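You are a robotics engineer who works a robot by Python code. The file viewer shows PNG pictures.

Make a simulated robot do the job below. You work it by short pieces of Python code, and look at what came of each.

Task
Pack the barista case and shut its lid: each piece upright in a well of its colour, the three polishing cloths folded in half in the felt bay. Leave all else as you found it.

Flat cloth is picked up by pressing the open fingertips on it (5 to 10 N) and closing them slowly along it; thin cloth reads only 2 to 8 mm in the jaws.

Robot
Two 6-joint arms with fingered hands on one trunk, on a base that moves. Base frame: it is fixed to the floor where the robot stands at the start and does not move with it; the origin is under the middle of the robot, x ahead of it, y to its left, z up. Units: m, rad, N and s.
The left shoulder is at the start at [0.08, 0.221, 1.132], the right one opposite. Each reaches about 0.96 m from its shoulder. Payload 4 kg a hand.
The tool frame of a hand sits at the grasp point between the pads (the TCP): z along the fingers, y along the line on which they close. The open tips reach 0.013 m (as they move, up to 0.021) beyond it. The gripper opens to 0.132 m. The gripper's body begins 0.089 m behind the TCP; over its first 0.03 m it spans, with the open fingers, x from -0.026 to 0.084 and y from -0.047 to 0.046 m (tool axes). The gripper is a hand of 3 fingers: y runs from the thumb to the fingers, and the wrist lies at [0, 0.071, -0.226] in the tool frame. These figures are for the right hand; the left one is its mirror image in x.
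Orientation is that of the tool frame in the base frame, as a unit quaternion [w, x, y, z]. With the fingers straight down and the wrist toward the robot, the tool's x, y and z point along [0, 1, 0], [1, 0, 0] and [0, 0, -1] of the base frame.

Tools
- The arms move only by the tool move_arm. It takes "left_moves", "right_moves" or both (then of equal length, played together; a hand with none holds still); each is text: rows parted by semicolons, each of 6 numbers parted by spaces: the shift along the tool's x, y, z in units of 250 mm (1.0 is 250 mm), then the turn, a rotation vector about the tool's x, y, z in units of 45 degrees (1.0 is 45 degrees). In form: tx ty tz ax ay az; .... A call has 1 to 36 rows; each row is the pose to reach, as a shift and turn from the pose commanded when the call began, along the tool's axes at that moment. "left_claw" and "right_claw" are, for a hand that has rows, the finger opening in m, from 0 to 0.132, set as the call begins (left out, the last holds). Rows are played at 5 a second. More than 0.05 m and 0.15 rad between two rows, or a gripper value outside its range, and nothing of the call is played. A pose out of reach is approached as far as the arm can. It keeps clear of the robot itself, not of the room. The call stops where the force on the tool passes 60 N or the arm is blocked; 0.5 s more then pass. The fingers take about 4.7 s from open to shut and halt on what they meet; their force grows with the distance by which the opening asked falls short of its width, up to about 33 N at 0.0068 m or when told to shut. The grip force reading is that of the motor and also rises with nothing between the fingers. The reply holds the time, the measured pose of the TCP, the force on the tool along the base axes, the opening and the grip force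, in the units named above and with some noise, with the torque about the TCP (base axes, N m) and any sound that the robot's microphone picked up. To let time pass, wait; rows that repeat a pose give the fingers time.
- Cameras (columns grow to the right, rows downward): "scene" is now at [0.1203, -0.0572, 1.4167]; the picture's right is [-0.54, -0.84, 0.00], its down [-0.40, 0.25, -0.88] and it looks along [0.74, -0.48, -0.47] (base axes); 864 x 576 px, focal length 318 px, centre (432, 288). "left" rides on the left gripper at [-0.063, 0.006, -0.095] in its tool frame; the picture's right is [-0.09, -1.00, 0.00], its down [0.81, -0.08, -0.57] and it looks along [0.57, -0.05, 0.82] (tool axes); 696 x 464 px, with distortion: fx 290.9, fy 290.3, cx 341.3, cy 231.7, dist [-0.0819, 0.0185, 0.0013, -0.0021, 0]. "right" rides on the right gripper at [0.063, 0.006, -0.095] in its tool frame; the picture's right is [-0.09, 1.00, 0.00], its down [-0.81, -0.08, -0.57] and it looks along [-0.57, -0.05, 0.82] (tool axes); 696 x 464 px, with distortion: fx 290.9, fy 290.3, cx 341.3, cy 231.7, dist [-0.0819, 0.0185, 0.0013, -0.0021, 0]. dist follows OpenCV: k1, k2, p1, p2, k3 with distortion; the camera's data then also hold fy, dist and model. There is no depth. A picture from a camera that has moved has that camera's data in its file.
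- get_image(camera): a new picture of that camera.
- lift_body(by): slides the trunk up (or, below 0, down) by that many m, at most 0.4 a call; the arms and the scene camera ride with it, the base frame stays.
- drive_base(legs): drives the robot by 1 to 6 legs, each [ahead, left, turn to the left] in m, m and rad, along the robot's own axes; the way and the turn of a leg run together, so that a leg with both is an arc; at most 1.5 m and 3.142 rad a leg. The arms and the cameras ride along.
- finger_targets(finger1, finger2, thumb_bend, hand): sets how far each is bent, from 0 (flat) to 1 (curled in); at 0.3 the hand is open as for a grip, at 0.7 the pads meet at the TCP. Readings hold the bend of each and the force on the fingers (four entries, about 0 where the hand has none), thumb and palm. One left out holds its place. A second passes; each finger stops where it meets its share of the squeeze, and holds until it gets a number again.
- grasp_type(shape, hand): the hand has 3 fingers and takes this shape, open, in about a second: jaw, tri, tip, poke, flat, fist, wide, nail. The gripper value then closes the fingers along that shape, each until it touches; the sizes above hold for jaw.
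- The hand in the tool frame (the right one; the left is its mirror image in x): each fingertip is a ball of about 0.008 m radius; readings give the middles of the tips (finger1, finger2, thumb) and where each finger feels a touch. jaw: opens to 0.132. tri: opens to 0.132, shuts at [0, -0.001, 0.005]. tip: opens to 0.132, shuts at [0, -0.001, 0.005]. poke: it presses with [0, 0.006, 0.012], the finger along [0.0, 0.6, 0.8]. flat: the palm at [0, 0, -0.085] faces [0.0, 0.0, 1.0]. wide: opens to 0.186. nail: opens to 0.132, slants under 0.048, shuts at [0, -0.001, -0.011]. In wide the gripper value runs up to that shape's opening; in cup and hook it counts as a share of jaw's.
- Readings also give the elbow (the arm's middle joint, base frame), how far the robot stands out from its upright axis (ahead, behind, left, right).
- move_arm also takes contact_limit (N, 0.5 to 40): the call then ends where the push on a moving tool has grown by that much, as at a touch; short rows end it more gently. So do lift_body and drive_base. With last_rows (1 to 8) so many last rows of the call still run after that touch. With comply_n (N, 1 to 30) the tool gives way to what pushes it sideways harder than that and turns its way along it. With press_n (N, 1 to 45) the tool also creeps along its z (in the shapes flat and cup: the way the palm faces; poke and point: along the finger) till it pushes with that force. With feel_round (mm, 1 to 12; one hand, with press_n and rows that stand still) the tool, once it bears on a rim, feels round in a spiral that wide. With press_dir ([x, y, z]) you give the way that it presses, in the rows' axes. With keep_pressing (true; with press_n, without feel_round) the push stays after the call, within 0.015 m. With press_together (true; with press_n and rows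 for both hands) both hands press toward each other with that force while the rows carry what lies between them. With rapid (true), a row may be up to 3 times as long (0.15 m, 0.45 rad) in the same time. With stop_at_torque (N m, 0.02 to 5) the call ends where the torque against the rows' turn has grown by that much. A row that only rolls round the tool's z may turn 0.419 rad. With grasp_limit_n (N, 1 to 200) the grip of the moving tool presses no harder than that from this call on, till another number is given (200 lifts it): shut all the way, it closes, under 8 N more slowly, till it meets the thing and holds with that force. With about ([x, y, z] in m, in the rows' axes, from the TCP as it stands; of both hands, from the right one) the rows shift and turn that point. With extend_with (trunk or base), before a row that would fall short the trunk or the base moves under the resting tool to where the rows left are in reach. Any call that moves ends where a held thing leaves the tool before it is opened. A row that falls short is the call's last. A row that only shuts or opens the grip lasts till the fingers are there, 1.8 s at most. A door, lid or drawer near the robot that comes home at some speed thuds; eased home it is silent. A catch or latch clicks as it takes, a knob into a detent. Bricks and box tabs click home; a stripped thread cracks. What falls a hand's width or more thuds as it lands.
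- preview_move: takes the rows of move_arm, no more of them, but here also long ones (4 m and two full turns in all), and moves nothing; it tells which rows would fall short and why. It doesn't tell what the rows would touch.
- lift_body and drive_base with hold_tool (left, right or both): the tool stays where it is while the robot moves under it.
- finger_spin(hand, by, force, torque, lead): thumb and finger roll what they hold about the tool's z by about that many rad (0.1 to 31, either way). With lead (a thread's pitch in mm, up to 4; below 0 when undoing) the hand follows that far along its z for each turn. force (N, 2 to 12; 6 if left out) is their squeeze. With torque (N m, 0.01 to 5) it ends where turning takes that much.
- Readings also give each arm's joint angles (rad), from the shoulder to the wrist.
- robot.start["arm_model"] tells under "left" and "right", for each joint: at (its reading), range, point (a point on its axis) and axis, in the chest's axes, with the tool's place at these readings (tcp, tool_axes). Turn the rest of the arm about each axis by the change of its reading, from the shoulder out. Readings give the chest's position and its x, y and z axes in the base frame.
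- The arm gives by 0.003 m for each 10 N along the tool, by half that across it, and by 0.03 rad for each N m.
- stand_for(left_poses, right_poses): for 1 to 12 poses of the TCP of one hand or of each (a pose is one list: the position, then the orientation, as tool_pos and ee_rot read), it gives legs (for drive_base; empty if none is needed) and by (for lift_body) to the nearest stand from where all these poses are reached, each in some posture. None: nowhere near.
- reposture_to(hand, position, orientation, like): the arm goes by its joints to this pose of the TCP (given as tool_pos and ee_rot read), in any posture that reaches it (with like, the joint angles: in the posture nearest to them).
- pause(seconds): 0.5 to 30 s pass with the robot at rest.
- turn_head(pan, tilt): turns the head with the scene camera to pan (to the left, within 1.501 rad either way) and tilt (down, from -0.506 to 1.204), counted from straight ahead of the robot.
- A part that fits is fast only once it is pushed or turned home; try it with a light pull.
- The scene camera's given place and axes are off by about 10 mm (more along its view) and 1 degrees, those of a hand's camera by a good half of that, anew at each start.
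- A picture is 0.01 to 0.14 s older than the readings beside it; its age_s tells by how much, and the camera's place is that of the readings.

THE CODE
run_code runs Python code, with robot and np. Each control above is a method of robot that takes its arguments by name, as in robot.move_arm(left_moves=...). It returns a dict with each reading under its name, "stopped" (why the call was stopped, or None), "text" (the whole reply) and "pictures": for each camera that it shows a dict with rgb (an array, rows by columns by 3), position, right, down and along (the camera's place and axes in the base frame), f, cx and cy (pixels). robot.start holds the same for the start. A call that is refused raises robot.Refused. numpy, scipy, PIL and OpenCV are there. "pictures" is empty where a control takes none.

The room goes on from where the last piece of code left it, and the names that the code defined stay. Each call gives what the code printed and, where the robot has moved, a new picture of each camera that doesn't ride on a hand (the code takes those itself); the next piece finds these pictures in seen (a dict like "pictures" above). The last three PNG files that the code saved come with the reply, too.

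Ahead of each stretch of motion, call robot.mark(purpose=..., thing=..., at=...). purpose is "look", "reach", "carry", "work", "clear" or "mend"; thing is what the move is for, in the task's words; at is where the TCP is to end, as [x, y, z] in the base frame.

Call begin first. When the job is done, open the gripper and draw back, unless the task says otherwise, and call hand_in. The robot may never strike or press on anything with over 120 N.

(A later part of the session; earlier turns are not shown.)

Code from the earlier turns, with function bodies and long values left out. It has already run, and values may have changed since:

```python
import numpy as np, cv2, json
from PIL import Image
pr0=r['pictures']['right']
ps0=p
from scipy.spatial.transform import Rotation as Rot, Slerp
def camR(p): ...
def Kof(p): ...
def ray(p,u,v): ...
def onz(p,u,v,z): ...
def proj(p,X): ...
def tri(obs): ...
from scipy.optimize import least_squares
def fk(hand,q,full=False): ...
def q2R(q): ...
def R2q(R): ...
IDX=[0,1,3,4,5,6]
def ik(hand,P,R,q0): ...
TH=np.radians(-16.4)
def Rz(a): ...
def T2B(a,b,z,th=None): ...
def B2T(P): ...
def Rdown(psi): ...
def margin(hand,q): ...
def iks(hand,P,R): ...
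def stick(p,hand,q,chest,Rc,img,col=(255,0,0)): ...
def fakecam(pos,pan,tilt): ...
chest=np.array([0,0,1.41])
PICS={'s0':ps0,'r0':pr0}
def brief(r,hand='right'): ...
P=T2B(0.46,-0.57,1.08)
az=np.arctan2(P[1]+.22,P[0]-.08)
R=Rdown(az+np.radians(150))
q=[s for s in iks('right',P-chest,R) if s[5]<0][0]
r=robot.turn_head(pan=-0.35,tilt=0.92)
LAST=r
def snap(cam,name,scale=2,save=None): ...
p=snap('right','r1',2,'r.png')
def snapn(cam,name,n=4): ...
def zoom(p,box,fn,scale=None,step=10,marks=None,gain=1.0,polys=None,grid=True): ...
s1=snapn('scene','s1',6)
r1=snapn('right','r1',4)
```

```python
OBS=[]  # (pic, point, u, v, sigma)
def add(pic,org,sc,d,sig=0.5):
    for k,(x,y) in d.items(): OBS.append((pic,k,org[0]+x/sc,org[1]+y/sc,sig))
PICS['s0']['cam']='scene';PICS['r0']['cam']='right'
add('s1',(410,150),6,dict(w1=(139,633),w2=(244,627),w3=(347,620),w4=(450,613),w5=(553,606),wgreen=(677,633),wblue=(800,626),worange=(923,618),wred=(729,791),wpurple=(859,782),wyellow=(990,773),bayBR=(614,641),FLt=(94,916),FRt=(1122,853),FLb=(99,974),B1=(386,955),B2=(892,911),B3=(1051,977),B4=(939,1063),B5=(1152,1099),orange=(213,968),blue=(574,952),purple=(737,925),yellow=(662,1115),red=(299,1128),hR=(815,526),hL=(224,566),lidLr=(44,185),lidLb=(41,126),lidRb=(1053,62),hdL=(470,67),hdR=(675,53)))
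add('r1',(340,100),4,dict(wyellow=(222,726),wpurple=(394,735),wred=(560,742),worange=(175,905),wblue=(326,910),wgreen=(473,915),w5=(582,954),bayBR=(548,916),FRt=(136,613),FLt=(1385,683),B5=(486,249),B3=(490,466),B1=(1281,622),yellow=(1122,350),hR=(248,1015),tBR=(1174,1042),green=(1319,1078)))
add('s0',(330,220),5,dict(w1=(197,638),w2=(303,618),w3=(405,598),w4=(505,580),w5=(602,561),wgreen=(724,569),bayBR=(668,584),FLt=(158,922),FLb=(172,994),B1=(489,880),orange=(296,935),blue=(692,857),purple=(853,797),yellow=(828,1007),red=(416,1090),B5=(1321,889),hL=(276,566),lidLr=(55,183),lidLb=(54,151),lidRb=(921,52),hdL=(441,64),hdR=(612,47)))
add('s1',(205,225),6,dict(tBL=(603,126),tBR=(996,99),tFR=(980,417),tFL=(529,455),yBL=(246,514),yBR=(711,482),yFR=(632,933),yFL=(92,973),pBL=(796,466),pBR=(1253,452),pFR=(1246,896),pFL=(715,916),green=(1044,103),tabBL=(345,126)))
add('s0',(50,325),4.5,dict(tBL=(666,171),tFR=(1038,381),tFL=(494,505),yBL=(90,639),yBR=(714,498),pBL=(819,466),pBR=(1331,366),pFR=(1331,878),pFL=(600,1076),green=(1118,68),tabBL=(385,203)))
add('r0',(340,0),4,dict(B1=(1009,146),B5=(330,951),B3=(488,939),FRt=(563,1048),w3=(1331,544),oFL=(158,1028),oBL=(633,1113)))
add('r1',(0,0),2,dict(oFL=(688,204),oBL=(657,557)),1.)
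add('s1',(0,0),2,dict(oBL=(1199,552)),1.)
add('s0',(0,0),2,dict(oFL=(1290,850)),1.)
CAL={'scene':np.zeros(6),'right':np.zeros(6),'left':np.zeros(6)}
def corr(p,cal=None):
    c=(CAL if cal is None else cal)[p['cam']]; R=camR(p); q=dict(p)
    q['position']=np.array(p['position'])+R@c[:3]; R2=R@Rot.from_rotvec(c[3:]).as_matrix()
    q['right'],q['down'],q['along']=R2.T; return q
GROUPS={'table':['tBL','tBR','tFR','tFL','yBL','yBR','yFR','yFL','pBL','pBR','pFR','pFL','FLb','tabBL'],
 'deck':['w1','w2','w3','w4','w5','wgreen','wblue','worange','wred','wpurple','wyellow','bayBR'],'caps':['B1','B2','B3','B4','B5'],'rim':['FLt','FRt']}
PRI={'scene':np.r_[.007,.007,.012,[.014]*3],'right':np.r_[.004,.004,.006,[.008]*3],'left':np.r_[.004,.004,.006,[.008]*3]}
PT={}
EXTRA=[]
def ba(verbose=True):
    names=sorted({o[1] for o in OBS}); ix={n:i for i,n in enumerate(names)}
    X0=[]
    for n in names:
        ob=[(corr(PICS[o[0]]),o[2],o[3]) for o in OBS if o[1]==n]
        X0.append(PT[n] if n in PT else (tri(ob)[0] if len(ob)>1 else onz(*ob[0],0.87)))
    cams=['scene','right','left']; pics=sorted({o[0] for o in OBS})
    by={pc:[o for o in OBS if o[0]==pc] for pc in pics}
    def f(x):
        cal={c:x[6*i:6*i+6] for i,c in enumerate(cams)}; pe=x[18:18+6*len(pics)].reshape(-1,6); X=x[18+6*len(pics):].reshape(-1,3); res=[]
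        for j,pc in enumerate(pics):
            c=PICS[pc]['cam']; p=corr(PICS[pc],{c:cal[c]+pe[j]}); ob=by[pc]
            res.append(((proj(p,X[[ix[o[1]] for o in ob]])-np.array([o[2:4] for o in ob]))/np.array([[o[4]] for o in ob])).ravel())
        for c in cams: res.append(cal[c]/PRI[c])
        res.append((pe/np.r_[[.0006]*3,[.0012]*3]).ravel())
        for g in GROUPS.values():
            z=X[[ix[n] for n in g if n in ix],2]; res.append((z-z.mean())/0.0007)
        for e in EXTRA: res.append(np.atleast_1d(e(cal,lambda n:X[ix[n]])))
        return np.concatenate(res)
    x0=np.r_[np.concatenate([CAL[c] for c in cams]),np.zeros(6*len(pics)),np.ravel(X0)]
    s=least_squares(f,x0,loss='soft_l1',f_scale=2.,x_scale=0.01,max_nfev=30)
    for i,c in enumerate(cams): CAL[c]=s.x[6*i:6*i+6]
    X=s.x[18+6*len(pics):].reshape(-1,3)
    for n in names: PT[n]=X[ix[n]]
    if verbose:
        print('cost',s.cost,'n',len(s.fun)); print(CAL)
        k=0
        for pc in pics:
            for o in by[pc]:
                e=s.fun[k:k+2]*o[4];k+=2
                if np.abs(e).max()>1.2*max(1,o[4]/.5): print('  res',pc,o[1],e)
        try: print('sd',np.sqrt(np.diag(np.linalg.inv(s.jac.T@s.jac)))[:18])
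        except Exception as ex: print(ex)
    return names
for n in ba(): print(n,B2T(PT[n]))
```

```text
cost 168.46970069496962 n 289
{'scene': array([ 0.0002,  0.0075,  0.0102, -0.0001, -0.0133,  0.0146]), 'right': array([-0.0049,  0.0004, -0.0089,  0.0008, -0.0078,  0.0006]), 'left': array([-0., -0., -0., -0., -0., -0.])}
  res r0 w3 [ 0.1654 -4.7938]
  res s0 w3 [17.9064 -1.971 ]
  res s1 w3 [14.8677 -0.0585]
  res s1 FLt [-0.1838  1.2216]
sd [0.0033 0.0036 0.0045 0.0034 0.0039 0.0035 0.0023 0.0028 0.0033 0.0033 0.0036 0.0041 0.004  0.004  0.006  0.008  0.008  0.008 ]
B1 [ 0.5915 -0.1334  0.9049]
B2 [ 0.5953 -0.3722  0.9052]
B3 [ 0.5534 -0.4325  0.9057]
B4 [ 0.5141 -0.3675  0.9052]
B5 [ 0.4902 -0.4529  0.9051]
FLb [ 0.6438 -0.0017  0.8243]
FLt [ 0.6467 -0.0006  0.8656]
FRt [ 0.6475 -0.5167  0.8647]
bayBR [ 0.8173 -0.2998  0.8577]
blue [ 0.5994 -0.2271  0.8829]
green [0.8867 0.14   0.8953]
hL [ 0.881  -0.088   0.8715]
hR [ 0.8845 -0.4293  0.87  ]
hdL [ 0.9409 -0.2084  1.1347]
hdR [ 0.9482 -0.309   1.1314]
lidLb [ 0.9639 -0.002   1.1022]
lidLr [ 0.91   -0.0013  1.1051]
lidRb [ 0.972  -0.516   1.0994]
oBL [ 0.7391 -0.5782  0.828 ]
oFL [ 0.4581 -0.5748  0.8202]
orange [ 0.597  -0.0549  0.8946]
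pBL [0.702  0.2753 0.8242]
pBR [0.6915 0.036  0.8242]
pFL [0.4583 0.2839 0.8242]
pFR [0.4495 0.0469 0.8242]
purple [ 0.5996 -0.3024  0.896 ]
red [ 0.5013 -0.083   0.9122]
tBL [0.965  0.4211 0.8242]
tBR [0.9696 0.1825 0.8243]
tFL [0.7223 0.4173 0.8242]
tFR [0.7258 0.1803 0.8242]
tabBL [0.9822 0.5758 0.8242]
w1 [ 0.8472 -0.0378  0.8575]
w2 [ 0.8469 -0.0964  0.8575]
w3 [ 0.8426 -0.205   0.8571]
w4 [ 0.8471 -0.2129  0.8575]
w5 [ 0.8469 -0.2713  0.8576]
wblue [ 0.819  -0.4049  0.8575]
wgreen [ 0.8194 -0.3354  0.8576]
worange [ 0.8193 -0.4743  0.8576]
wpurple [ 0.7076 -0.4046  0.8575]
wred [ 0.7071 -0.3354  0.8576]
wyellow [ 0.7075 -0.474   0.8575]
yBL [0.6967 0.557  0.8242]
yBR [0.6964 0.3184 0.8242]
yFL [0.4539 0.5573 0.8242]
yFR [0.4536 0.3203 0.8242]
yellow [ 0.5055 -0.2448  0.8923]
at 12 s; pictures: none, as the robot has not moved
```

```python
OBS[:]=[(o[0],'w4',*o[2:]) if (o[0]=='r0' and o[1]=='w3') else o for o in OBS]
del PT['w3']
names=ba()
for n in names: print(n,B2T(PT[n]),end='; ')
def circ(c,r,n=40,ax=None):
    t=np.linspace(0,2*np.pi,n,endpoint=False); return np.array(c)+r*np.stack([np.cos(t),np.sin(t),0*t],1)
def sph(p,c,r):
    d=np.array(c)-p['position']; L=np.linalg.norm(d); d/=L; e1=np.cross(d,[0.3,0.5,0.8]);e1/=np.linalg.norm(e1);e2=np.cross(d,e1)
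    t=np.linspace(0,2*np.pi,30,endpoint=False); return proj(p,c+r*(np.outer(np.cos(t),e1)+np.outer(np.sin(t),e2)))
def pose(r,h): return np.array(r[h+'_tool_pos']),q2R(r[h+'_ee_rot'])
ZT=PT['pFR'][2]-0.001; ZD=PT['w1'][2]
RAD=dict(B1=.0145,B2=.0145,B3=.0145,B4=.0145,B5=.0145,orange=.021,purple=.0185,blue=.025,yellow=.025,red=.017,green=.02)
WR=dict(w1=.0175,w2=.0175,w3=.0175,w4=.0175,w5=.0175,wgreen=.0225,wblue=.028,worange=.024,wred=.03,wpurple=.0215,wyellow=.028)
def overlay(p):
    pl=[]
    for n,r in RAD.items():
        pl.append(proj(p,circ(PT[n],r))); pl.append(proj(p,circ([*PT[n][:2],ZT],r if n!='red' else .0275)))
    for n,r in WR.items(): pl.append(proj(p,circ(PT[n],r)))
    return pl
P,R=pose(LAST,'right'); pc=corr(r1)
tips=[sph(pc,P+R@np.array(t),0.008) for t in LAST['right_fingertips']]
zoom(pc,(340,100,696,400),'a.png',scale=4,polys=overlay(pc)+tips,grid=False,gain=1.3)
zoom(pc,(130,180,270,300),'b.png',scale=6,polys=tips,grid=False,gain=1.3)
zoom(corr(s1),(365,230,620,370),'c.png',scale=6,polys=overlay(corr(s1)),grid=False,gain=1.3)
```

```text
cost 20.88213741914811 n 289
{'scene': array([ 0.0015,  0.0083,  0.0091, -0.0014, -0.0165,  0.0142]), 'right': array([-0.0039, -0.0018, -0.0068, -0.0003, -0.0094,  0.0017]), 'left': array([-0., -0.,  0., -0., -0., -0.])}
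sd [0.0032 0.0035 0.0043 0.0031 0.0038 0.0034 0.0022 0.0027 0.0032 0.003  0.0033 0.004  0.004  0.004  0.006  0.008  0.008  0.008 ]
B1 [ 0.5915 -0.1336  0.9024]; B2 [ 0.5951 -0.3715  0.9029]; B3 [ 0.5529 -0.4321  0.9035]; B4 [ 0.5138 -0.3671  0.9029]; B5 [ 0.4898 -0.4525  0.9029]; FLb [ 0.6445 -0.      0.82  ]; FLt [0.6473 0.0009 0.8622]; FRt [ 0.6474 -0.5164  0.8617]; bayBR [ 0.8181 -0.2989  0.8545]; blue [ 0.5993 -0.2264  0.8801]; green [0.8889 0.143  0.8914]; hL [ 0.8823 -0.0862  0.8679]; hR [ 0.886  -0.4285  0.8665]; hdL [ 0.9425 -0.2074  1.1323]; hdR [ 0.9499 -0.3082  1.1289]; lidLb [ 0.9656 -0.      1.0997]; lidLr [0.9115 0.0005 1.1027]; lidRb [ 0.9738 -0.5155  1.0965]; oBL [ 0.7377 -0.5778  0.8264]; oFL [ 0.4575 -0.5742  0.8185]; orange [ 0.5972 -0.0537  0.8912]; pBL [0.7027 0.2789 0.82  ]; pBR [0.6924 0.038  0.82  ]; pFL [0.4575 0.2871 0.82  ]; pFR [0.4491 0.0483 0.82  ]; purple [ 0.5995 -0.3019  0.8934]; red [ 0.5011 -0.0823  0.9091]; tBL [0.9669 0.4263 0.82  ]; tBR [0.9725 0.186  0.8201]; tFL [0.7229 0.4221 0.82  ]; tFR [0.7267 0.1833 0.82  ]; tabBL [0.9842 0.5823 0.82  ]; w1 [ 0.8477 -0.0359  0.8545]; w2 [ 0.8474 -0.0947  0.8545]; w3 [ 0.8479 -0.1529  0.8545]; w4 [ 0.8484 -0.2122  0.8544]; w5 [ 0.8478 -0.2703  0.8544]; wblue [ 0.8198 -0.4042  0.8544]; wgreen [ 0.8201 -0.3346  0.8545]; worange [ 0.82   -0.4737  0.8545]; wpurple [ 0.7079 -0.404   0.8544]; wred [ 0.7074 -0.3347  0.8545]; wyellow [ 0.7078 -0.4734  0.8544]; yBL [0.697  0.5629 0.82  ]; yBR [0.697  0.3223 0.82  ]; yFL [0.4527 0.5625 0.82  ]; yFR [0.4529 0.3237 0.82  ]; yellow [ 0.5053 -0.2445  0.8896];
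at 12 s; pictures: a.png, b.png, c.png
```

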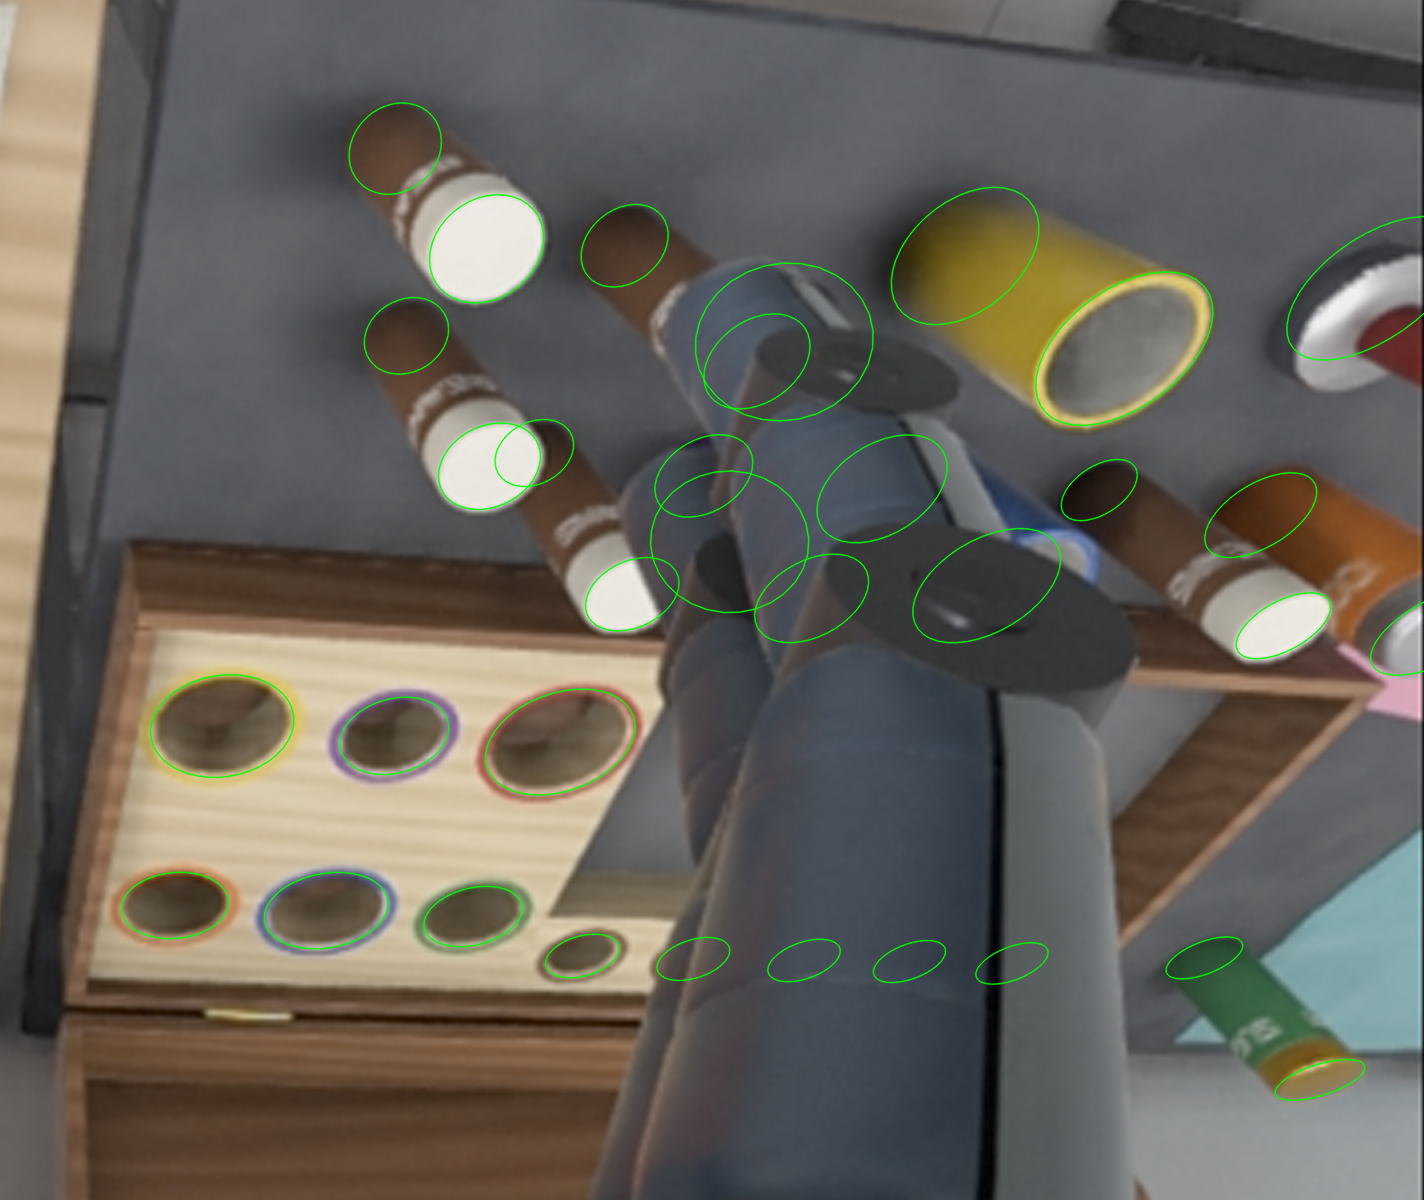

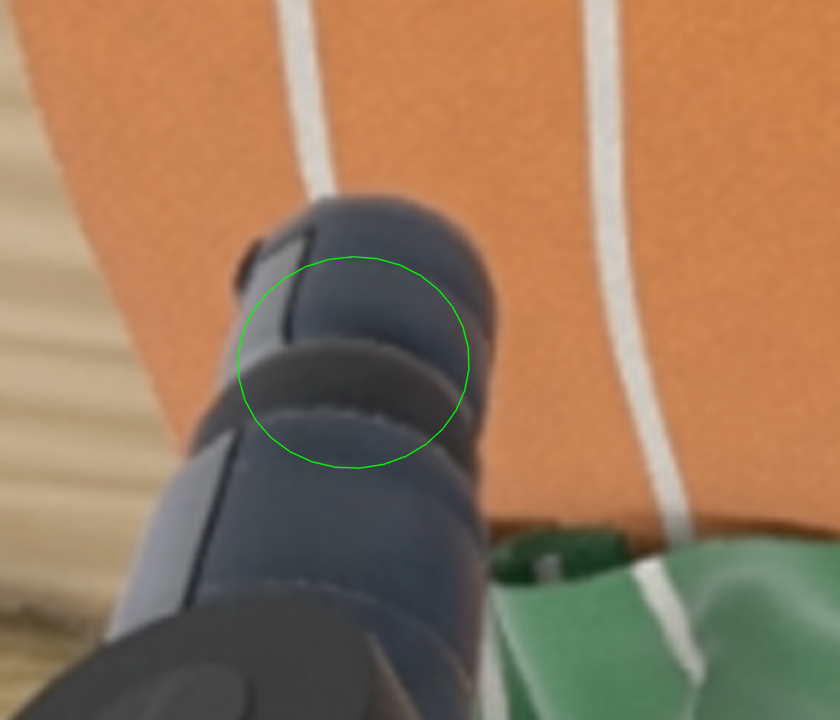

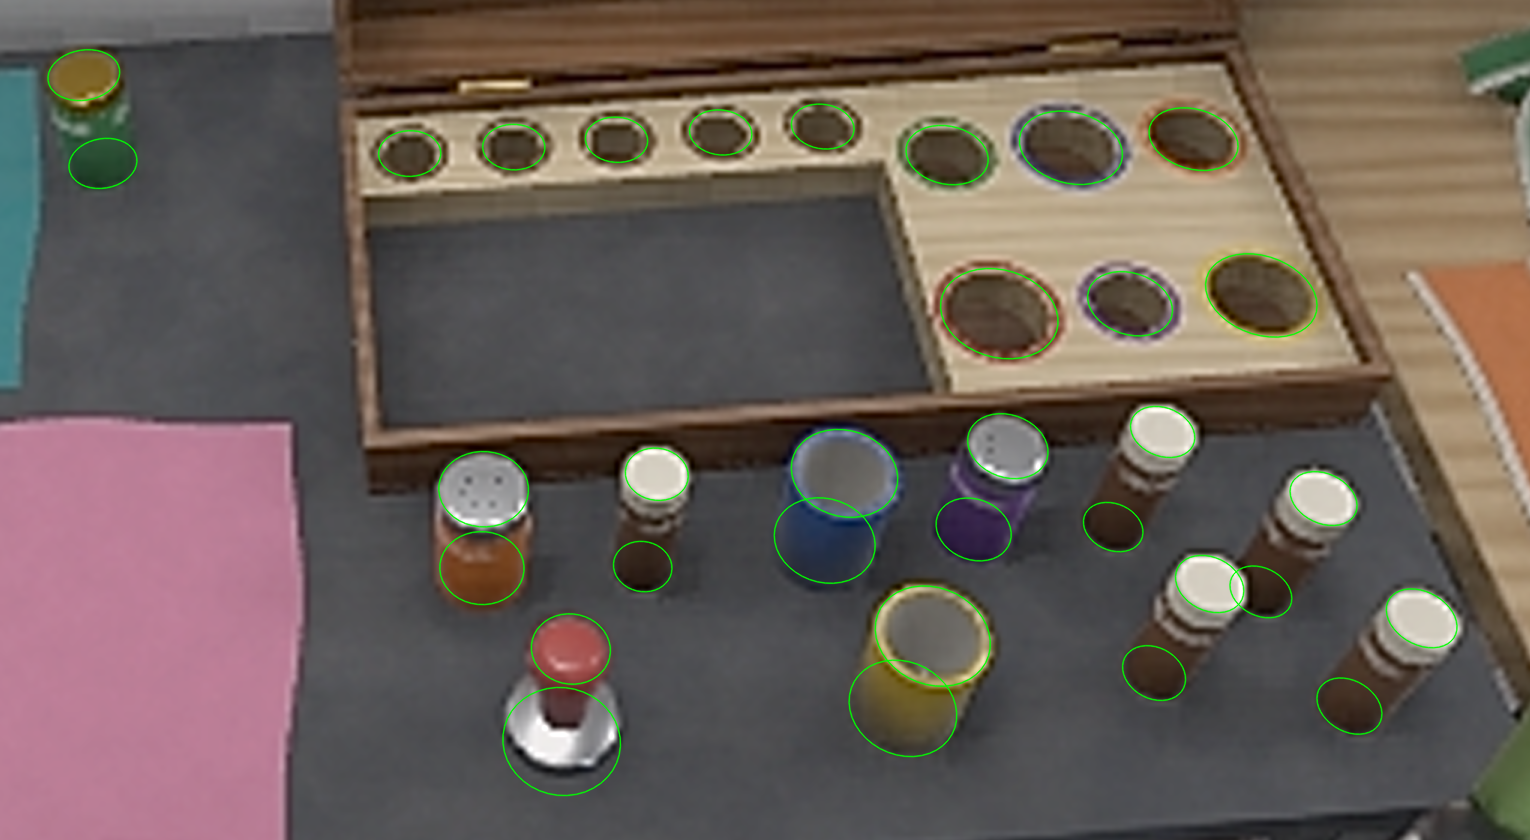

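```python
p=corr(ps0); P,R=pose(robot.start,'right')
def on_tool_plane(p,u,v,P,R,ax=0,val=0):
    o,d=ray(p,u,v); o=(o-P)@R; d=d@R; return o+d*(val-o[ax])/d[ax]
print('cam in tool',(p['position']-P)@R)
pl=[]
for y in np.arange(-.1,.15,.02): pl.append(proj(p,[P+R@[0,y,-.3],P+R@[0,y,0.02]]))
for z in np.arange(-.3,.03,.02): pl.append(proj(p,[P+R@[0,-.1,z],P+R@[0,.14,z]]))
tips=[sph(p,P+R@np.array(t),0.008) for t in robot.start['right_fingertips']]
im=zoom(p,(500,20,780,450),None,scale=3,polys=pl+tips,grid=False,gain=1.4)
for y in np.arange(-.1,.15,.04):
    for z in np.arange(-.28,.03,.04):
        u,v=proj(p,P+R@[0,y,z])[0]; cv2.putText(im,f'{y*100:.0f},{z*100:.0f}',(int((u-500)*3),int((v-20)*3)),0,.4,(255,255,0),1)
Image.fromarray(im).save('a.png')
```

```text
cam in tool [ 0.2816 -0.1101 -0.2139]
at 12 s; pictures: a.png
```

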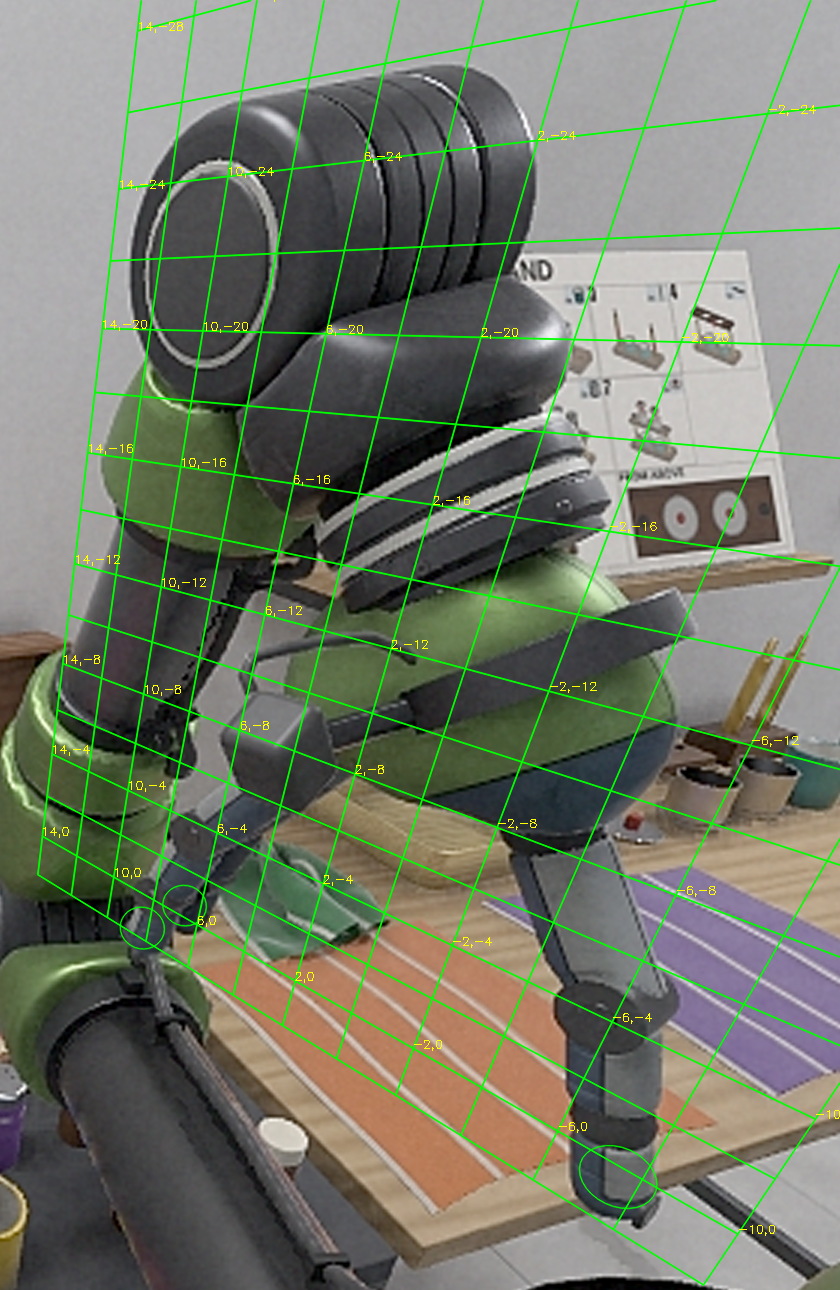

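```python
import time
def TP(a,b,z): return T2B(a,b,z)
def TR(psi_deg,tilt=None):
    R=Rz(TH)@Rdown(np.radians(psi_deg))
    if tilt is not None: R=Rot.from_rotvec(Rz(TH)@np.radians(tilt)).as_matrix()@R
    return R
def chestof(r):
    A=np.array(r['chest axes']).T; u,s,vt=np.linalg.svd(A); return np.array(r['chest position']),u@vt
def dense(wps,blend=0.04,n=24):
    # wps: list of lists of (P,R) per hand -> common parameter; corners rounded
    W=len(wps); H=len(wps[0]); 
    L=[max(max(np.linalg.norm(wps[i+1][h][0]-wps[i][h][0]),0.25*np.linalg.norm(Rot.from_matrix(wps[i+1][h][1]@wps[i][h][1].T).as_rotvec())) for h in range(H)) for i in range(W-1)]
    bl=blend if isinstance(blend,(list,tuple)) else [blend]*(W-2)
    def mix(A,B,s): return [(A[h][0]*(1-s)+B[h][0]*s, Rot.from_rotvec(s*Rot.from_matrix(B[h][1]@A[h][1].T).as_rotvec()).as_matrix()@A[h][1]) for h in range(H)]
    out=[wps[0]]; cur=wps[0]
    for i in range(1,W):
        if i<W-1 and bl[i-1]>0:
            s0=min(0.5 if i>1 else .95,bl[i-1]/max(L[i-1],1e-6)); s1=min(0.5 if i<W-2 else .95,bl[i-1]/max(L[i],1e-6))
            A=mix(wps[i],wps[i-1],s0); B=mix(wps[i],wps[i+1],s1)
            out+=[mix(cur,A,s) for s in np.linspace(0,1,n)[1:]]
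            out+=[mix(mix(A,wps[i],s),mix(wps[i],B,s),s) for s in np.linspace(0,1,n)[1:]]; cur=B
        else:
            out+=[mix(cur,wps[i],s) for s in np.linspace(0,1,n)[1:]]; cur=wps[i]
    return out,mix
def timed(D,mix,v=0.035,w=0.11,acc=2.0,v_end=None):
    H=len(D[0])
    c=np.r_[0,np.cumsum([max(max(np.linalg.norm(D[i+1][h][0]-D[i][h][0])/v,np.linalg.norm(Rot.from_matrix(D[i+1][h][1]@D[i][h][1].T).as_rotvec())/w) for h in range(H)) for i in range(len(D)-1)])]
    C=c[-1]
    if C<1e-6: return [D[-1]]
    N=max(1,int(np.ceil(C)))
    while True:
        k=np.arange(N)+0.5; sp=np.minimum(1,np.minimum(k/acc+0.1,(N-k)/acc+0.1))
        if sp.sum()>=C: break
        N+=1
    s=np.cumsum(sp)/sp.sum()*C; rows=[]
    for x in s:
        i=min(max(np.searchsorted(c,x)-1,0),len(D)-2); rows.append(mix(D[i],D[i+1],np.clip((x-c[i])/max(c[i+1]-c[i],1e-9),0,1)))
    return rows
def rowtext(P0,R0,poses):
    return '; '.join(' '.join(f'{x:.5f}' for x in np.r_[R0.T@(P-P0)/0.25,Rot.from_matrix(R0.T@R).as_rotvec()/(np.pi/4)]) for P,R in poses)
def simulate(hand,poses,r=None,q=None,ch=None):
    r=r or LAST; c,Rc=ch or chestof(r); q=np.array(r[hand+'_joint angles']) if q is None else q; Q=[];E=[]
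    for P,R in poses:
        q,e=ik(hand,Rc.T@(P-c),Rc.T@R,q); Q.append(q);E.append(e)
    return np.array(Q),np.array(E)
HPTS=np.array([[.02,.083,.01],[-.02,.083,.01],[0,-.084,.012],[.084,.0,-.095],[.075,.02,-.12],[0,-.047,-.12],[0,.05,-.1],[.03,0,-.12],[-.03,0,-.12],[.06,.071,-.226],[-.06,.071,-.226],[0,.13,-.226],[0,.01,-.226]])
def handpts(hand,P,R): return P+(HPTS*([1,1,1] if hand=='right' else [-1,1,1]))@R.T
c,Rc=chestof(LAST)
q0=np.array(LAST['left_joint angles'])
q1=[s for s in iks('left',np.array([.45,.27,1.03-1.4117]),Rdown(np.radians(212))) if s[5]<0][0]; print(q0,q1)
LP=[]
for s in np.linspace(0,1,41):
    q=q0+(q1-q0)*s; P,R=fk('left',q); LP.append((c+Rc@P,Rc@R))
for P,R in LP[::4]:
    hp=B2T(handpts('left',P,R)); print(B2T(P),'max b',hp[:,1].max().round(3),'max a',hp[:,0].max().round(3),'min z',hp[:,2].min().round(3))
# reach from the planned stand
def standch(a,b,h,hd=0): return (TP(a,b,h),Rz(TH+np.radians(hd)))
for st in ((0.12,0.08,1.41),(0.13,0.10,1.39)):
  ch=standch(*st); print(st)
  for n in ['B5','B2','yellow','red','orange','green','w1','w5','worange','wyellow','wred']:
    a,b,_=B2T(PT[n]); az=np.degrees(np.arctan2(b-st[1]+.22,a-st[0]-.078)); out=[]
    for z in (0.875,0.99):
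        Q,E=simulate('right',[(TP(a,b,z),TR(az+158))],q=np.array([0,.4,0,1.8,-.3,-1.5,-2.7]),ch=ch); out.append((np.round(Q[0][IDX],2).tolist(),round(E[0],3)))
    print('  ',n,round(az),out)
```

```text
[ 0.576 -0.407  0.     2.168 -0.485 -1.868 -0.572] [ 0.0358  0.0193  0.      2.3464 -0.3315 -1.7296 -2.7807]
[0.1488 0.4892 0.8586] max b 0.528 max a 0.234 min z 0.82
[0.1892 0.4822 0.8716] max b 0.502 max a 0.272 min z 0.833
[0.2245 0.4705 0.8862] max b 0.495 max a 0.307 min z 0.847
[0.2541 0.4558 0.9021] max b 0.497 max a 0.334 min z 0.863
[0.2781 0.44   0.9186] max b 0.497 max a 0.35 min z 0.881
[0.297  0.4246 0.9356] max b 0.493 max a 0.356 min z 0.9
[0.3117 0.411  0.9529] max b 0.488 max a 0.353 min z 0.921
[0.3237 0.4001 0.9706] max b 0.48 max a 0.345 min z 0.943
[0.3342 0.3923 0.989 ] max b 0.471 max a 0.356 min z 0.966
[0.3449 0.3875 1.0086] max b 0.46 max a 0.385 min z 0.991
[0.3568 0.3853 1.0298] max b 0.448 max a 0.413 min z 1.018
(0.12, 0.08, 1.41)
   B5 -47 [([0.75, -0.04, 1.91, -0.3, -1.24, -2.68], np.float64(0.0)), ([0.75, 0.08, 2.14, -0.29, -1.57, -2.78], np.float64(0.0))]
   B2 -30 [([0.46, 0.05, 1.82, -0.3, -1.23, -2.68], np.float64(0.0)), ([0.46, 0.15, 2.04, -0.28, -1.55, -2.78], np.float64(0.0))]
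   yellow -19 [([0.22, -0.31, 2.16, -0.32, -1.23, -2.64], np.float64(0.0)), ([0.23, -0.19, 2.42, -0.31, -1.59, -2.76], np.float64(0.0))]
   red 11 [([-0.3, -0.36, 2.2, -0.33, -1.22, -2.63], np.float64(0.0)), ([-0.3, -0.24, 2.46, -0.31, -1.59, -2.76], np.float64(0.0))]
   orange 12 [([-0.29, -0.09, 1.96, -0.31, -1.25, -2.68], np.float64(0.0)), ([-0.29, 0.03, 2.2, -0.29, -1.58, -2.78], np.float64(0.0))]
   green 22 [([-0.43, 1.03, 0.21, -0.48, -0.57, -2.4], np.float64(0.021)), ([-0.43, 1.01, 0.58, -0.33, -0.97, -2.62], np.float64(0.0))]
   w1 9 [([-0.2, 0.62, 0.98, -0.33, -0.98, -2.61], np.float64(0.0)), ([-0.2, 0.65, 1.26, -0.28, -1.28, -2.72], np.float64(0.0))]
   w5 -11 [([0.15, 0.64, 0.95, -0.33, -0.96, -2.61], np.float64(0.0)), ([0.15, 0.67, 1.24, -0.28, -1.26, -2.72], np.float64(0.0))]
   worange -28 [([0.45, 0.86, 0.54, -0.38, -0.79, -2.53], np.float64(0.0)), ([0.45, 0.81, 0.97, -0.3, -1.15, -2.68], np.float64(0.0))]
   wyellow -33 [([0.53, 0.46, 1.25, -0.31, -1.08, -2.65], np.float64(0.0)), ([0.53, 0.52, 1.5, -0.28, -1.37, -2.74], np.float64(0.0))]
   wred -21 [([0.31, 0.27, 1.52, -0.3, -1.17, -2.67], np.float64(0.0)), ([0.31, 0.36, 1.75, -0.28, -1.46, -2.77], np.float64(0.0))]
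(0.13, 0.1, 1.39)
   B5 -50 [([0.8, -0.0, 1.93, -0.3, -1.3, -2.7], np.float64(0.0)), ([0.8, 0.13, 2.15, -0.29, -1.63, -2.8], np.float64(0.0))]
   B2 -33 [([0.51, 0.06, 1.86, -0.3, -1.29, -2.7], np.float64(0.0)), ([0.51, 0.19, 2.07, -0.28, -1.61, -2.8], np.float64(0.0))]
   yellow -23 [([0.29, -0.31, 2.22, -0.32, -1.29, -2.66], np.float64(0.0)), ([0.29, -0.16, 2.46, -0.31, -1.66, -2.79], np.float64(0.0))]
   red 7 [([-0.25, -0.39, 2.28, -0.33, -1.27, -2.64], np.float64(0.0)), ([-0.24, -0.23, 2.53, -0.31, -1.66, -2.77], np.float64(0.0))]
   orange 10 [([-0.25, -0.11, 2.05, -0.3, -1.31, -2.69], np.float64(0.0)), ([-0.25, 0.03, 2.27, -0.29, -1.65, -2.8], np.float64(0.0))]
   green 21 [([-0.41, 1.06, 0.21, -0.45, -0.65, -2.45], np.float64(0.003)), ([-0.41, 0.92, 0.83, -0.3, -1.11, -2.67], np.float64(0.0))]
   w1 7 [([-0.18, 0.57, 1.12, -0.31, -1.06, -2.65], np.float64(0.0)), ([-0.18, 0.63, 1.36, -0.28, -1.35, -2.74], np.float64(0.0))]
   w5 -13 [([0.19, 0.62, 1.05, -0.32, -1.03, -2.64], np.float64(0.0)), ([0.19, 0.66, 1.3, -0.28, -1.32, -2.73], np.float64(0.0))]
   worange -30 [([0.48, 0.84, 0.65, -0.36, -0.86, -2.57], np.float64(0.0)), ([0.48, 0.82, 1.01, -0.29, -1.19, -2.7], np.float64(0.0))]
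   wyellow -35 [([0.57, 0.47, 1.29, -0.3, -1.13, -2.67], np.float64(0.0)), ([0.57, 0.54, 1.51, -0.28, -1.41, -2.76], np.float64(0.0))]
   wred -23 [([0.35, 0.28, 1.58, -0.3, -1.22, -2.69], np.float64(0.0)), ([0.35, 0.38, 1.79, -0.28, -1.52, -2.78], np.float64(0.0))]
at 12 s; pictures: none, as the robot has not moved
```

```python
def mixg(A,B,s): return [(A[h][0]*(1-s)+B[h][0]*s, Rot.from_rotvec(s*Rot.from_matrix(B[h][1]@A[h][1].T).as_rotvec()).as_matrix()@A[h][1]) for h in range(len(A))]
def play(rows,hands,claw=None,**kw):
    global LAST
    a={}
    for j,h in enumerate(hands):
        P0,R0=pose(LAST,h); a[h+'_moves']=rowtext(P0,R0,[x[j] for x in rows])
        if claw is not None: a[h+'_claw']=float(claw[j] if isinstance(claw,(list,tuple)) else claw)
    LAST=robot.move_arm(**a,**kw); return LAST
def plan(hand,wps,blend=0.04,v=0.035,w=0.11,acc=2.0):
    D,mix=dense([[pose(LAST,hand)]]+[[x] for x in wps],blend); return timed(D,mix,v,w,acc)
def check(rows,hands,quiet=False):
    ok=True
    for j,h in enumerate(hands):
        Q,E=simulate(h,[x[j] for x in rows]); m=min(margin(h,q) for q in Q)
        if E.max()>0.002 or m<0.02: ok=False
        if not quiet or not ok: print(h,'rows',len(rows),'ikerr',E.max().round(4),'margin',round(m,3),'qend',Q[-1][IDX].round(2))
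    return ok and len(rows)<=36
def leg_to(a,b,hd_deg=0):
    x,y,h=LAST['robot x, y, heading']; T=TP(a,b,0); th=TH+np.radians(hd_deg)-h
    d=Rz(-h)@(T-[x,y,0])
    V=np.array([[np.sin(th)/th,-(1-np.cos(th))/th],[(1-np.cos(th))/th,np.sin(th)/th]]) if abs(th)>1e-4 else np.eye(2)
    u=np.linalg.solve(V,d[:2]); return [round(float(u[0]),4),round(float(u[1]),4),round(float(th),4)]
rows=timed([[x] for x in LP],mixg,v=0.04,w=0.135)
print(check(rows,['left']))
robot.mark(purpose='reach',thing='polishing cloths (left hand up to table height)',at=LP[-1][0].tolist())
r=play(rows,['left']); brief(r,'left')
leg=leg_to(0.13,0.09); print(leg)
robot.mark(purpose='reach',thing='brown bottle',at=TP(0.412,-0.586,1.08).tolist())
if r['stopped'] is None:
    LAST=robot.drive_base(legs=[leg]); brief(LAST,'both'); print(LAST['robot x, y, heading'],B2T(LAST['chest position']),LAST['stands out'])
    s2=snapn('scene','s2',4); r2=snapn('right','r2',3); l2=snapn('left','l2',3)
    zoom(corr(r2),(0,0,696,464),'a.png',scale=2,polys=overlay(corr(r2)),grid=False)
    zoom(corr(l2),(0,0,696,464),'b.png',scale=2,polys=overlay(corr(l2)),grid=False)
```

```text
left rows 22 ikerr 0.0 margin 0.142 qend [ 0.04  0.02  2.35 -0.33 -1.73 -2.78]
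True
t 17.8 stopped None
left T [0.3552 0.3855 1.0299] F [0.0, 0.8, 0.3] w 0.1319 gf 0.1 q [0.037, 0.01, 0.0, 2.358, -0.335, -1.73, -2.78]
[0.1437, 0.0712, -0.2832]
t 20.1 stopped None
left T [0.5844 0.3594 1.0303] F [0.4, 0.8, 0.6] w 0.1319 gf 0.1 q [0.037, 0.01, 0.0, 2.36, -0.335, -1.73, -2.78]
right T [ 0.4164 -0.5868  1.0803] F [-0.7, 0.0, -0.6] w 0.1319 gf 0.0 q [1.079, 0.391, 0.0, 2.012, -0.38, -1.784, -2.74]
[0.1585, 0.0501, -0.283] [0.1374 0.0878 1.4117] [0.53, 0.29, 0.35, 0.76]
at 20 s; pictures: scene, a.png, b.png
```

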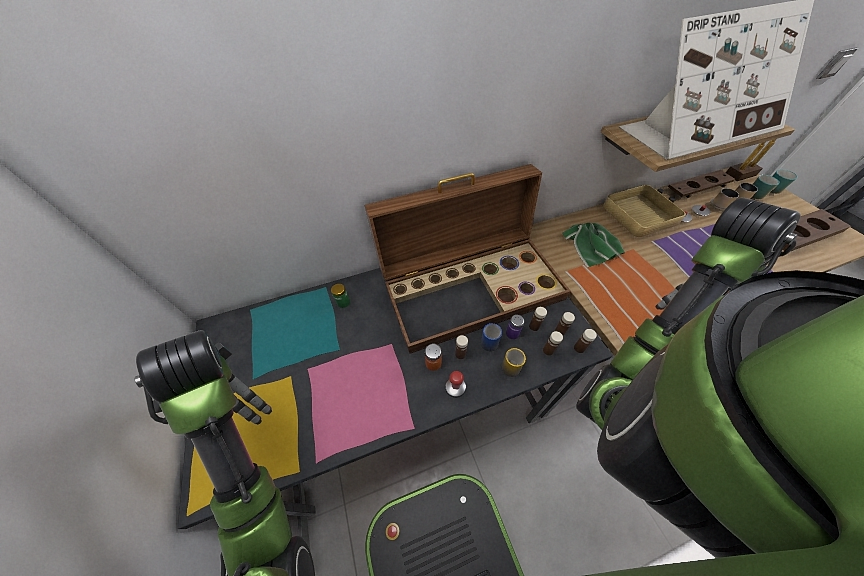

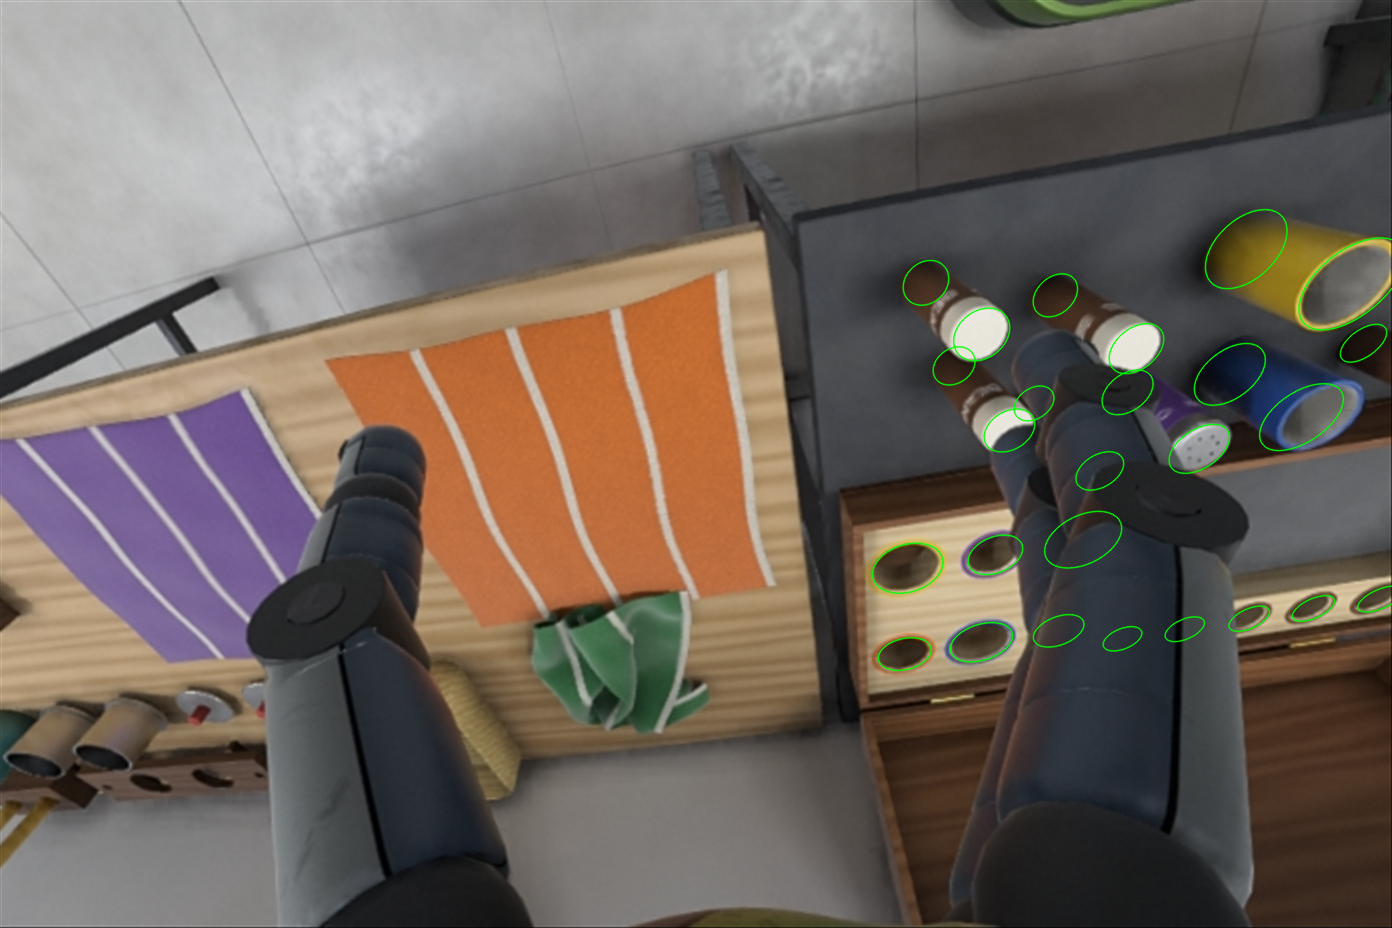

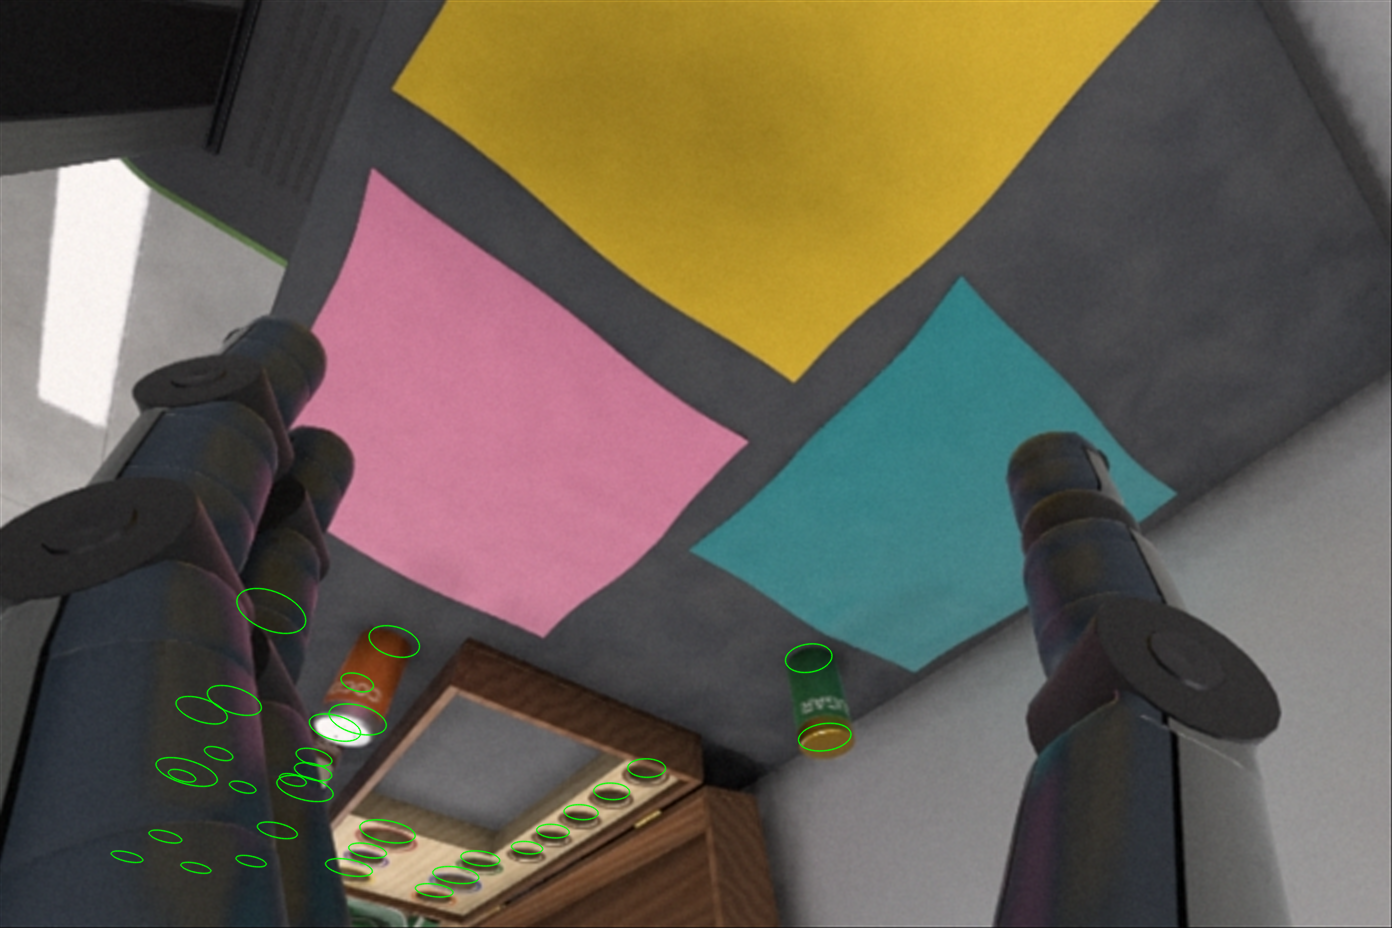

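```python
from scipy.ndimage import map_coordinates
def samp(img,uv): return np.stack([map_coordinates(img[...,c],[uv[:,1],uv[:,0]],order=1,mode='nearest') for c in range(3)],1)
def fitcirc(p,C,r,kind='edge',search=0.005,freer=True,n=72,ringw=0.003):
    img=p['rgb'].astype(float); C=np.array(C,float); t=np.linspace(0,2*np.pi,n,endpoint=False); U=np.stack([np.cos(t),np.sin(t),0*t],1)
    uv=proj(p,C+r*U); H,W=img.shape[:2]
    if ((C-p['position'])@p['along'])<0.03 or uv[:,0].min()<2 or uv[:,1].min()<2 or uv[:,0].max()>W-3 or uv[:,1].max()>H-3: return None
    tg=np.roll(uv,-1,0)-np.roll(uv,1,0); N=np.stack([tg[:,1],-tg[:,0]],1); N/=np.linalg.norm(N,axis=1)[:,None]
    if ((uv-uv.mean(0))*N).sum()<0: N=-N
    def contrast(uv,d=0.9):
        o=samp(img,uv+d*N); i=samp(img,uv-d*N)
        if kind=='ring': return (o-i).max(1)*(o.sum(1)>0.72*np.percentile(o.sum(1),75))
        if kind=='bright': return (i-o).mean(1)
        return np.linalg.norm(o-i,axis=1)
    best=(-1,None); g=np.arange(-search,search+1e-9,0.0005 if search<=0.005 else 0.001)
    for dx in g:
        for dy in g:
            c=contrast(proj(p,C+[dx,dy,0]+r*U)); sc=np.sqrt(np.clip(c,0,90)).mean()
            if sc>best[0]: best=(sc,C+[dx,dy,0])
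    C=best[1]; rr=r
    for it in range(3):
        uv=proj(p,C+rr*U); ss=np.arange(-1.5,1.51,0.1); M=np.array([contrast(uv+s*N,0.7) for s in ss]); k=M.argmax(0)
        ok=(k>0)&(k<len(ss)-1)&(M.max(0)>max(6,0.3*np.median(M.max(0))))
        if ok.sum()<n*0.4: return None
        # centroid of the peak
        w=np.clip(M-0.7*M.max(0),0,None); so=(w*ss[:,None]).sum(0)/np.maximum(w.sum(0),1e-9)
        E=uv+so[:,None]*N
        f=lambda x: (((proj(p,np.r_[x[:2],C[2]]+(x[2] if freer else r)*U)-E)*N).sum(1))[ok]
        s=least_squares(f,np.r_[C[:2],rr],loss='cauchy',f_scale=0.3,x_scale=1e-3); C=np.r_[s.x[:2],C[2]]; rr=s.x[2] if freer else r
    inl=np.abs(s.fun)<0.5
    return dict(C=C,r=rr,uv=proj(p,C)[0],frac=inl.sum()/n,rms=float(np.sqrt((s.fun[inl]**2).mean())))
RING=dict(w1=.0215,w2=.0215,w3=.0215,w4=.0215,w5=.0215,wgreen=.026,wblue=.031,worange=.0275,wred=.033,wpurple=.0245,wyellow=.031)
for pn in ('r1','r2','s1','s2'):
    p=corr(PICS[pn])
    for n,r in RING.items():
        f=fitcirc(p,PT[n],r,'ring',0.003)
        if f and f['frac']>0.55: print(pn,n,(f['C']-PT[n])[:2]*1000,round(f['r'],4),round(f['frac'],2),round(f['rms'],2))
    for n in ('B1','B2','B3','B4','B5'):
        f=fitcirc(p,PT[n],RAD[n],'bright',0.003)
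        if f and f['frac']>0.55: print(pn,n,(f['C']-PT[n])[:2]*1000,round(f['r'],4),round(f['frac'],2),round(f['rms'],2))
zoom(corr(s2),(240,160,620,440),'a.png',scale=4,step=20,gain=1.3,polys=None)
zoom(corr(r2),(400,90,696,370),'b.png',scale=4,step=20,gain=1.2)
zoom(corr(l2),(140,200,600,464),'c.png',scale=3,step=20,gain=1.3)
```

```text
r1 w5 [0.817  0.1763] 0.0219 1.0 0.11
r1 wgreen [1.2803 0.1099] 0.0274 1.0 0.13
r1 wblue [1.4281 0.1085] 0.032 1.0 0.1
r1 worange [ 0.9268 -3.2549] 0.0261 0.6 0.23
r1 wred [ 1.0844 -0.2419] 0.0333 0.97 0.15
r1 wpurple [ 0.5685 -0.1823] 0.0259 1.0 0.12
r1 wyellow [3.7151 0.0625] 0.0304 0.62 0.19
r1 B1 [ 0.9316 -0.0123] 0.0151 0.96 0.17
r1 B2 [ 0.4087 -0.1602] 0.0149 0.57 0.15
r1 B3 [0.4382 0.3292] 0.0148 0.9 0.11
r1 B5 [-0.3811 -0.2231] 0.0148 0.89 0.12
r2 w2 [-1.5292 -2.2112] 0.0218 1.0 0.17
r2 w3 [-1.8292 -2.197 ] 0.022 0.64 0.16
r2 wblue [-0.0204 -1.1471] 0.032 1.0 0.11
r2 worange [ 2.405  -1.9907] 0.0276 0.72 0.22
r2 wpurple [-0.5288 -0.8543] 0.0261 0.69 0.09
r2 wyellow [ 2.6521 -1.0189] 0.0305 0.62 0.18
r2 B3 [-0.5267 -0.9272] 0.0148 0.56 0.13
r2 B4 [-0.9571 -2.1758] 0.0148 0.75 0.12
r2 B5 [-1.2674 -1.2765] 0.0148 0.88 0.13
s1 w1 [ 0.2751 -0.2075] 0.0222 0.93 0.15
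s1 w2 [ 0.7683 -0.5234] 0.022 0.94 0.14
s1 w3 [ 0.6016 -0.5777] 0.0221 0.94 0.15
s1 w4 [ 0.0032 -0.0213] 0.0224 0.97 0.12
s1 w5 [ 0.7435 -0.6272] 0.0223 0.97 0.18
s1 wgreen [ 1.6851 -0.7607] 0.0276 0.9 0.13
s1 wblue [ 1.6812 -0.9715] 0.0321 0.93 0.17
s1 worange [-0.3908 -3.0408] 0.0265 0.62 0.17
s1 wred [ 1.3428 -0.7295] 0.0336 0.9 0.17
s1 wpurple [ 1.1175 -0.7826] 0.0259 0.83 0.17
s1 wyellow [0.4374 0.5935] 0.0261 0.96 0.15
s1 B1 [0.1811 0.1956] 0.0152 0.96 0.15
s1 B2 [ 0.2642 -0.6699] 0.0153 0.99 0.12
s1 B3 [0.595 0.605] 0.015 1.0 0.12
s1 B4 [-0.2127 -0.9817] 0.015 0.93 0.14
s1 B5 [-0.8647 -0.4665] 0.0149 1.0 0.16
s2 w1 [-2.0759 -0.1498] 0.0222 1.0 0.14
s2 w2 [-1.246  -0.7001] 0.0223 0.93 0.18
s2 w3 [-1.7303 -1.0274] 0.0222 0.99 0.18
s2 w4 [-1.5861 -0.3197] 0.0221 0.94 0.16
s2 w5 [-1.0145 -1.0191] 0.0222 0.94 0.17
s2 wgreen [-0.5827 -1.1987] 0.0277 0.89 0.19
s2 wblue [-0.2464 -1.1992] 0.0319 0.9 0.17
s2 worange [-1.5337  0.2564] 0.023 0.64 0.17
s2 wred [-0.0665 -1.0605] 0.0336 0.88 0.15
s2 wpurple [-0.569  -1.0772] 0.0258 0.83 0.19
s2 wyellow [-0.8217  0.2721] 0.0258 1.0 0.19
s2 B1 [-1.3519 -0.0824] 0.0152 0.97 0.14
s2 B2 [-0.9393 -0.7166] 0.0152 0.99 0.15
s2 B3 [-0.3675 -0.1633] 0.0149 1.0 0.11
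s2 B4 [-1.2276 -1.1052] 0.0149 0.96 0.12
s2 B5 [-1.6593 -0.7614] 0.015 0.97 0.13
at 20 s; pictures: a.png, b.png, c.png
```

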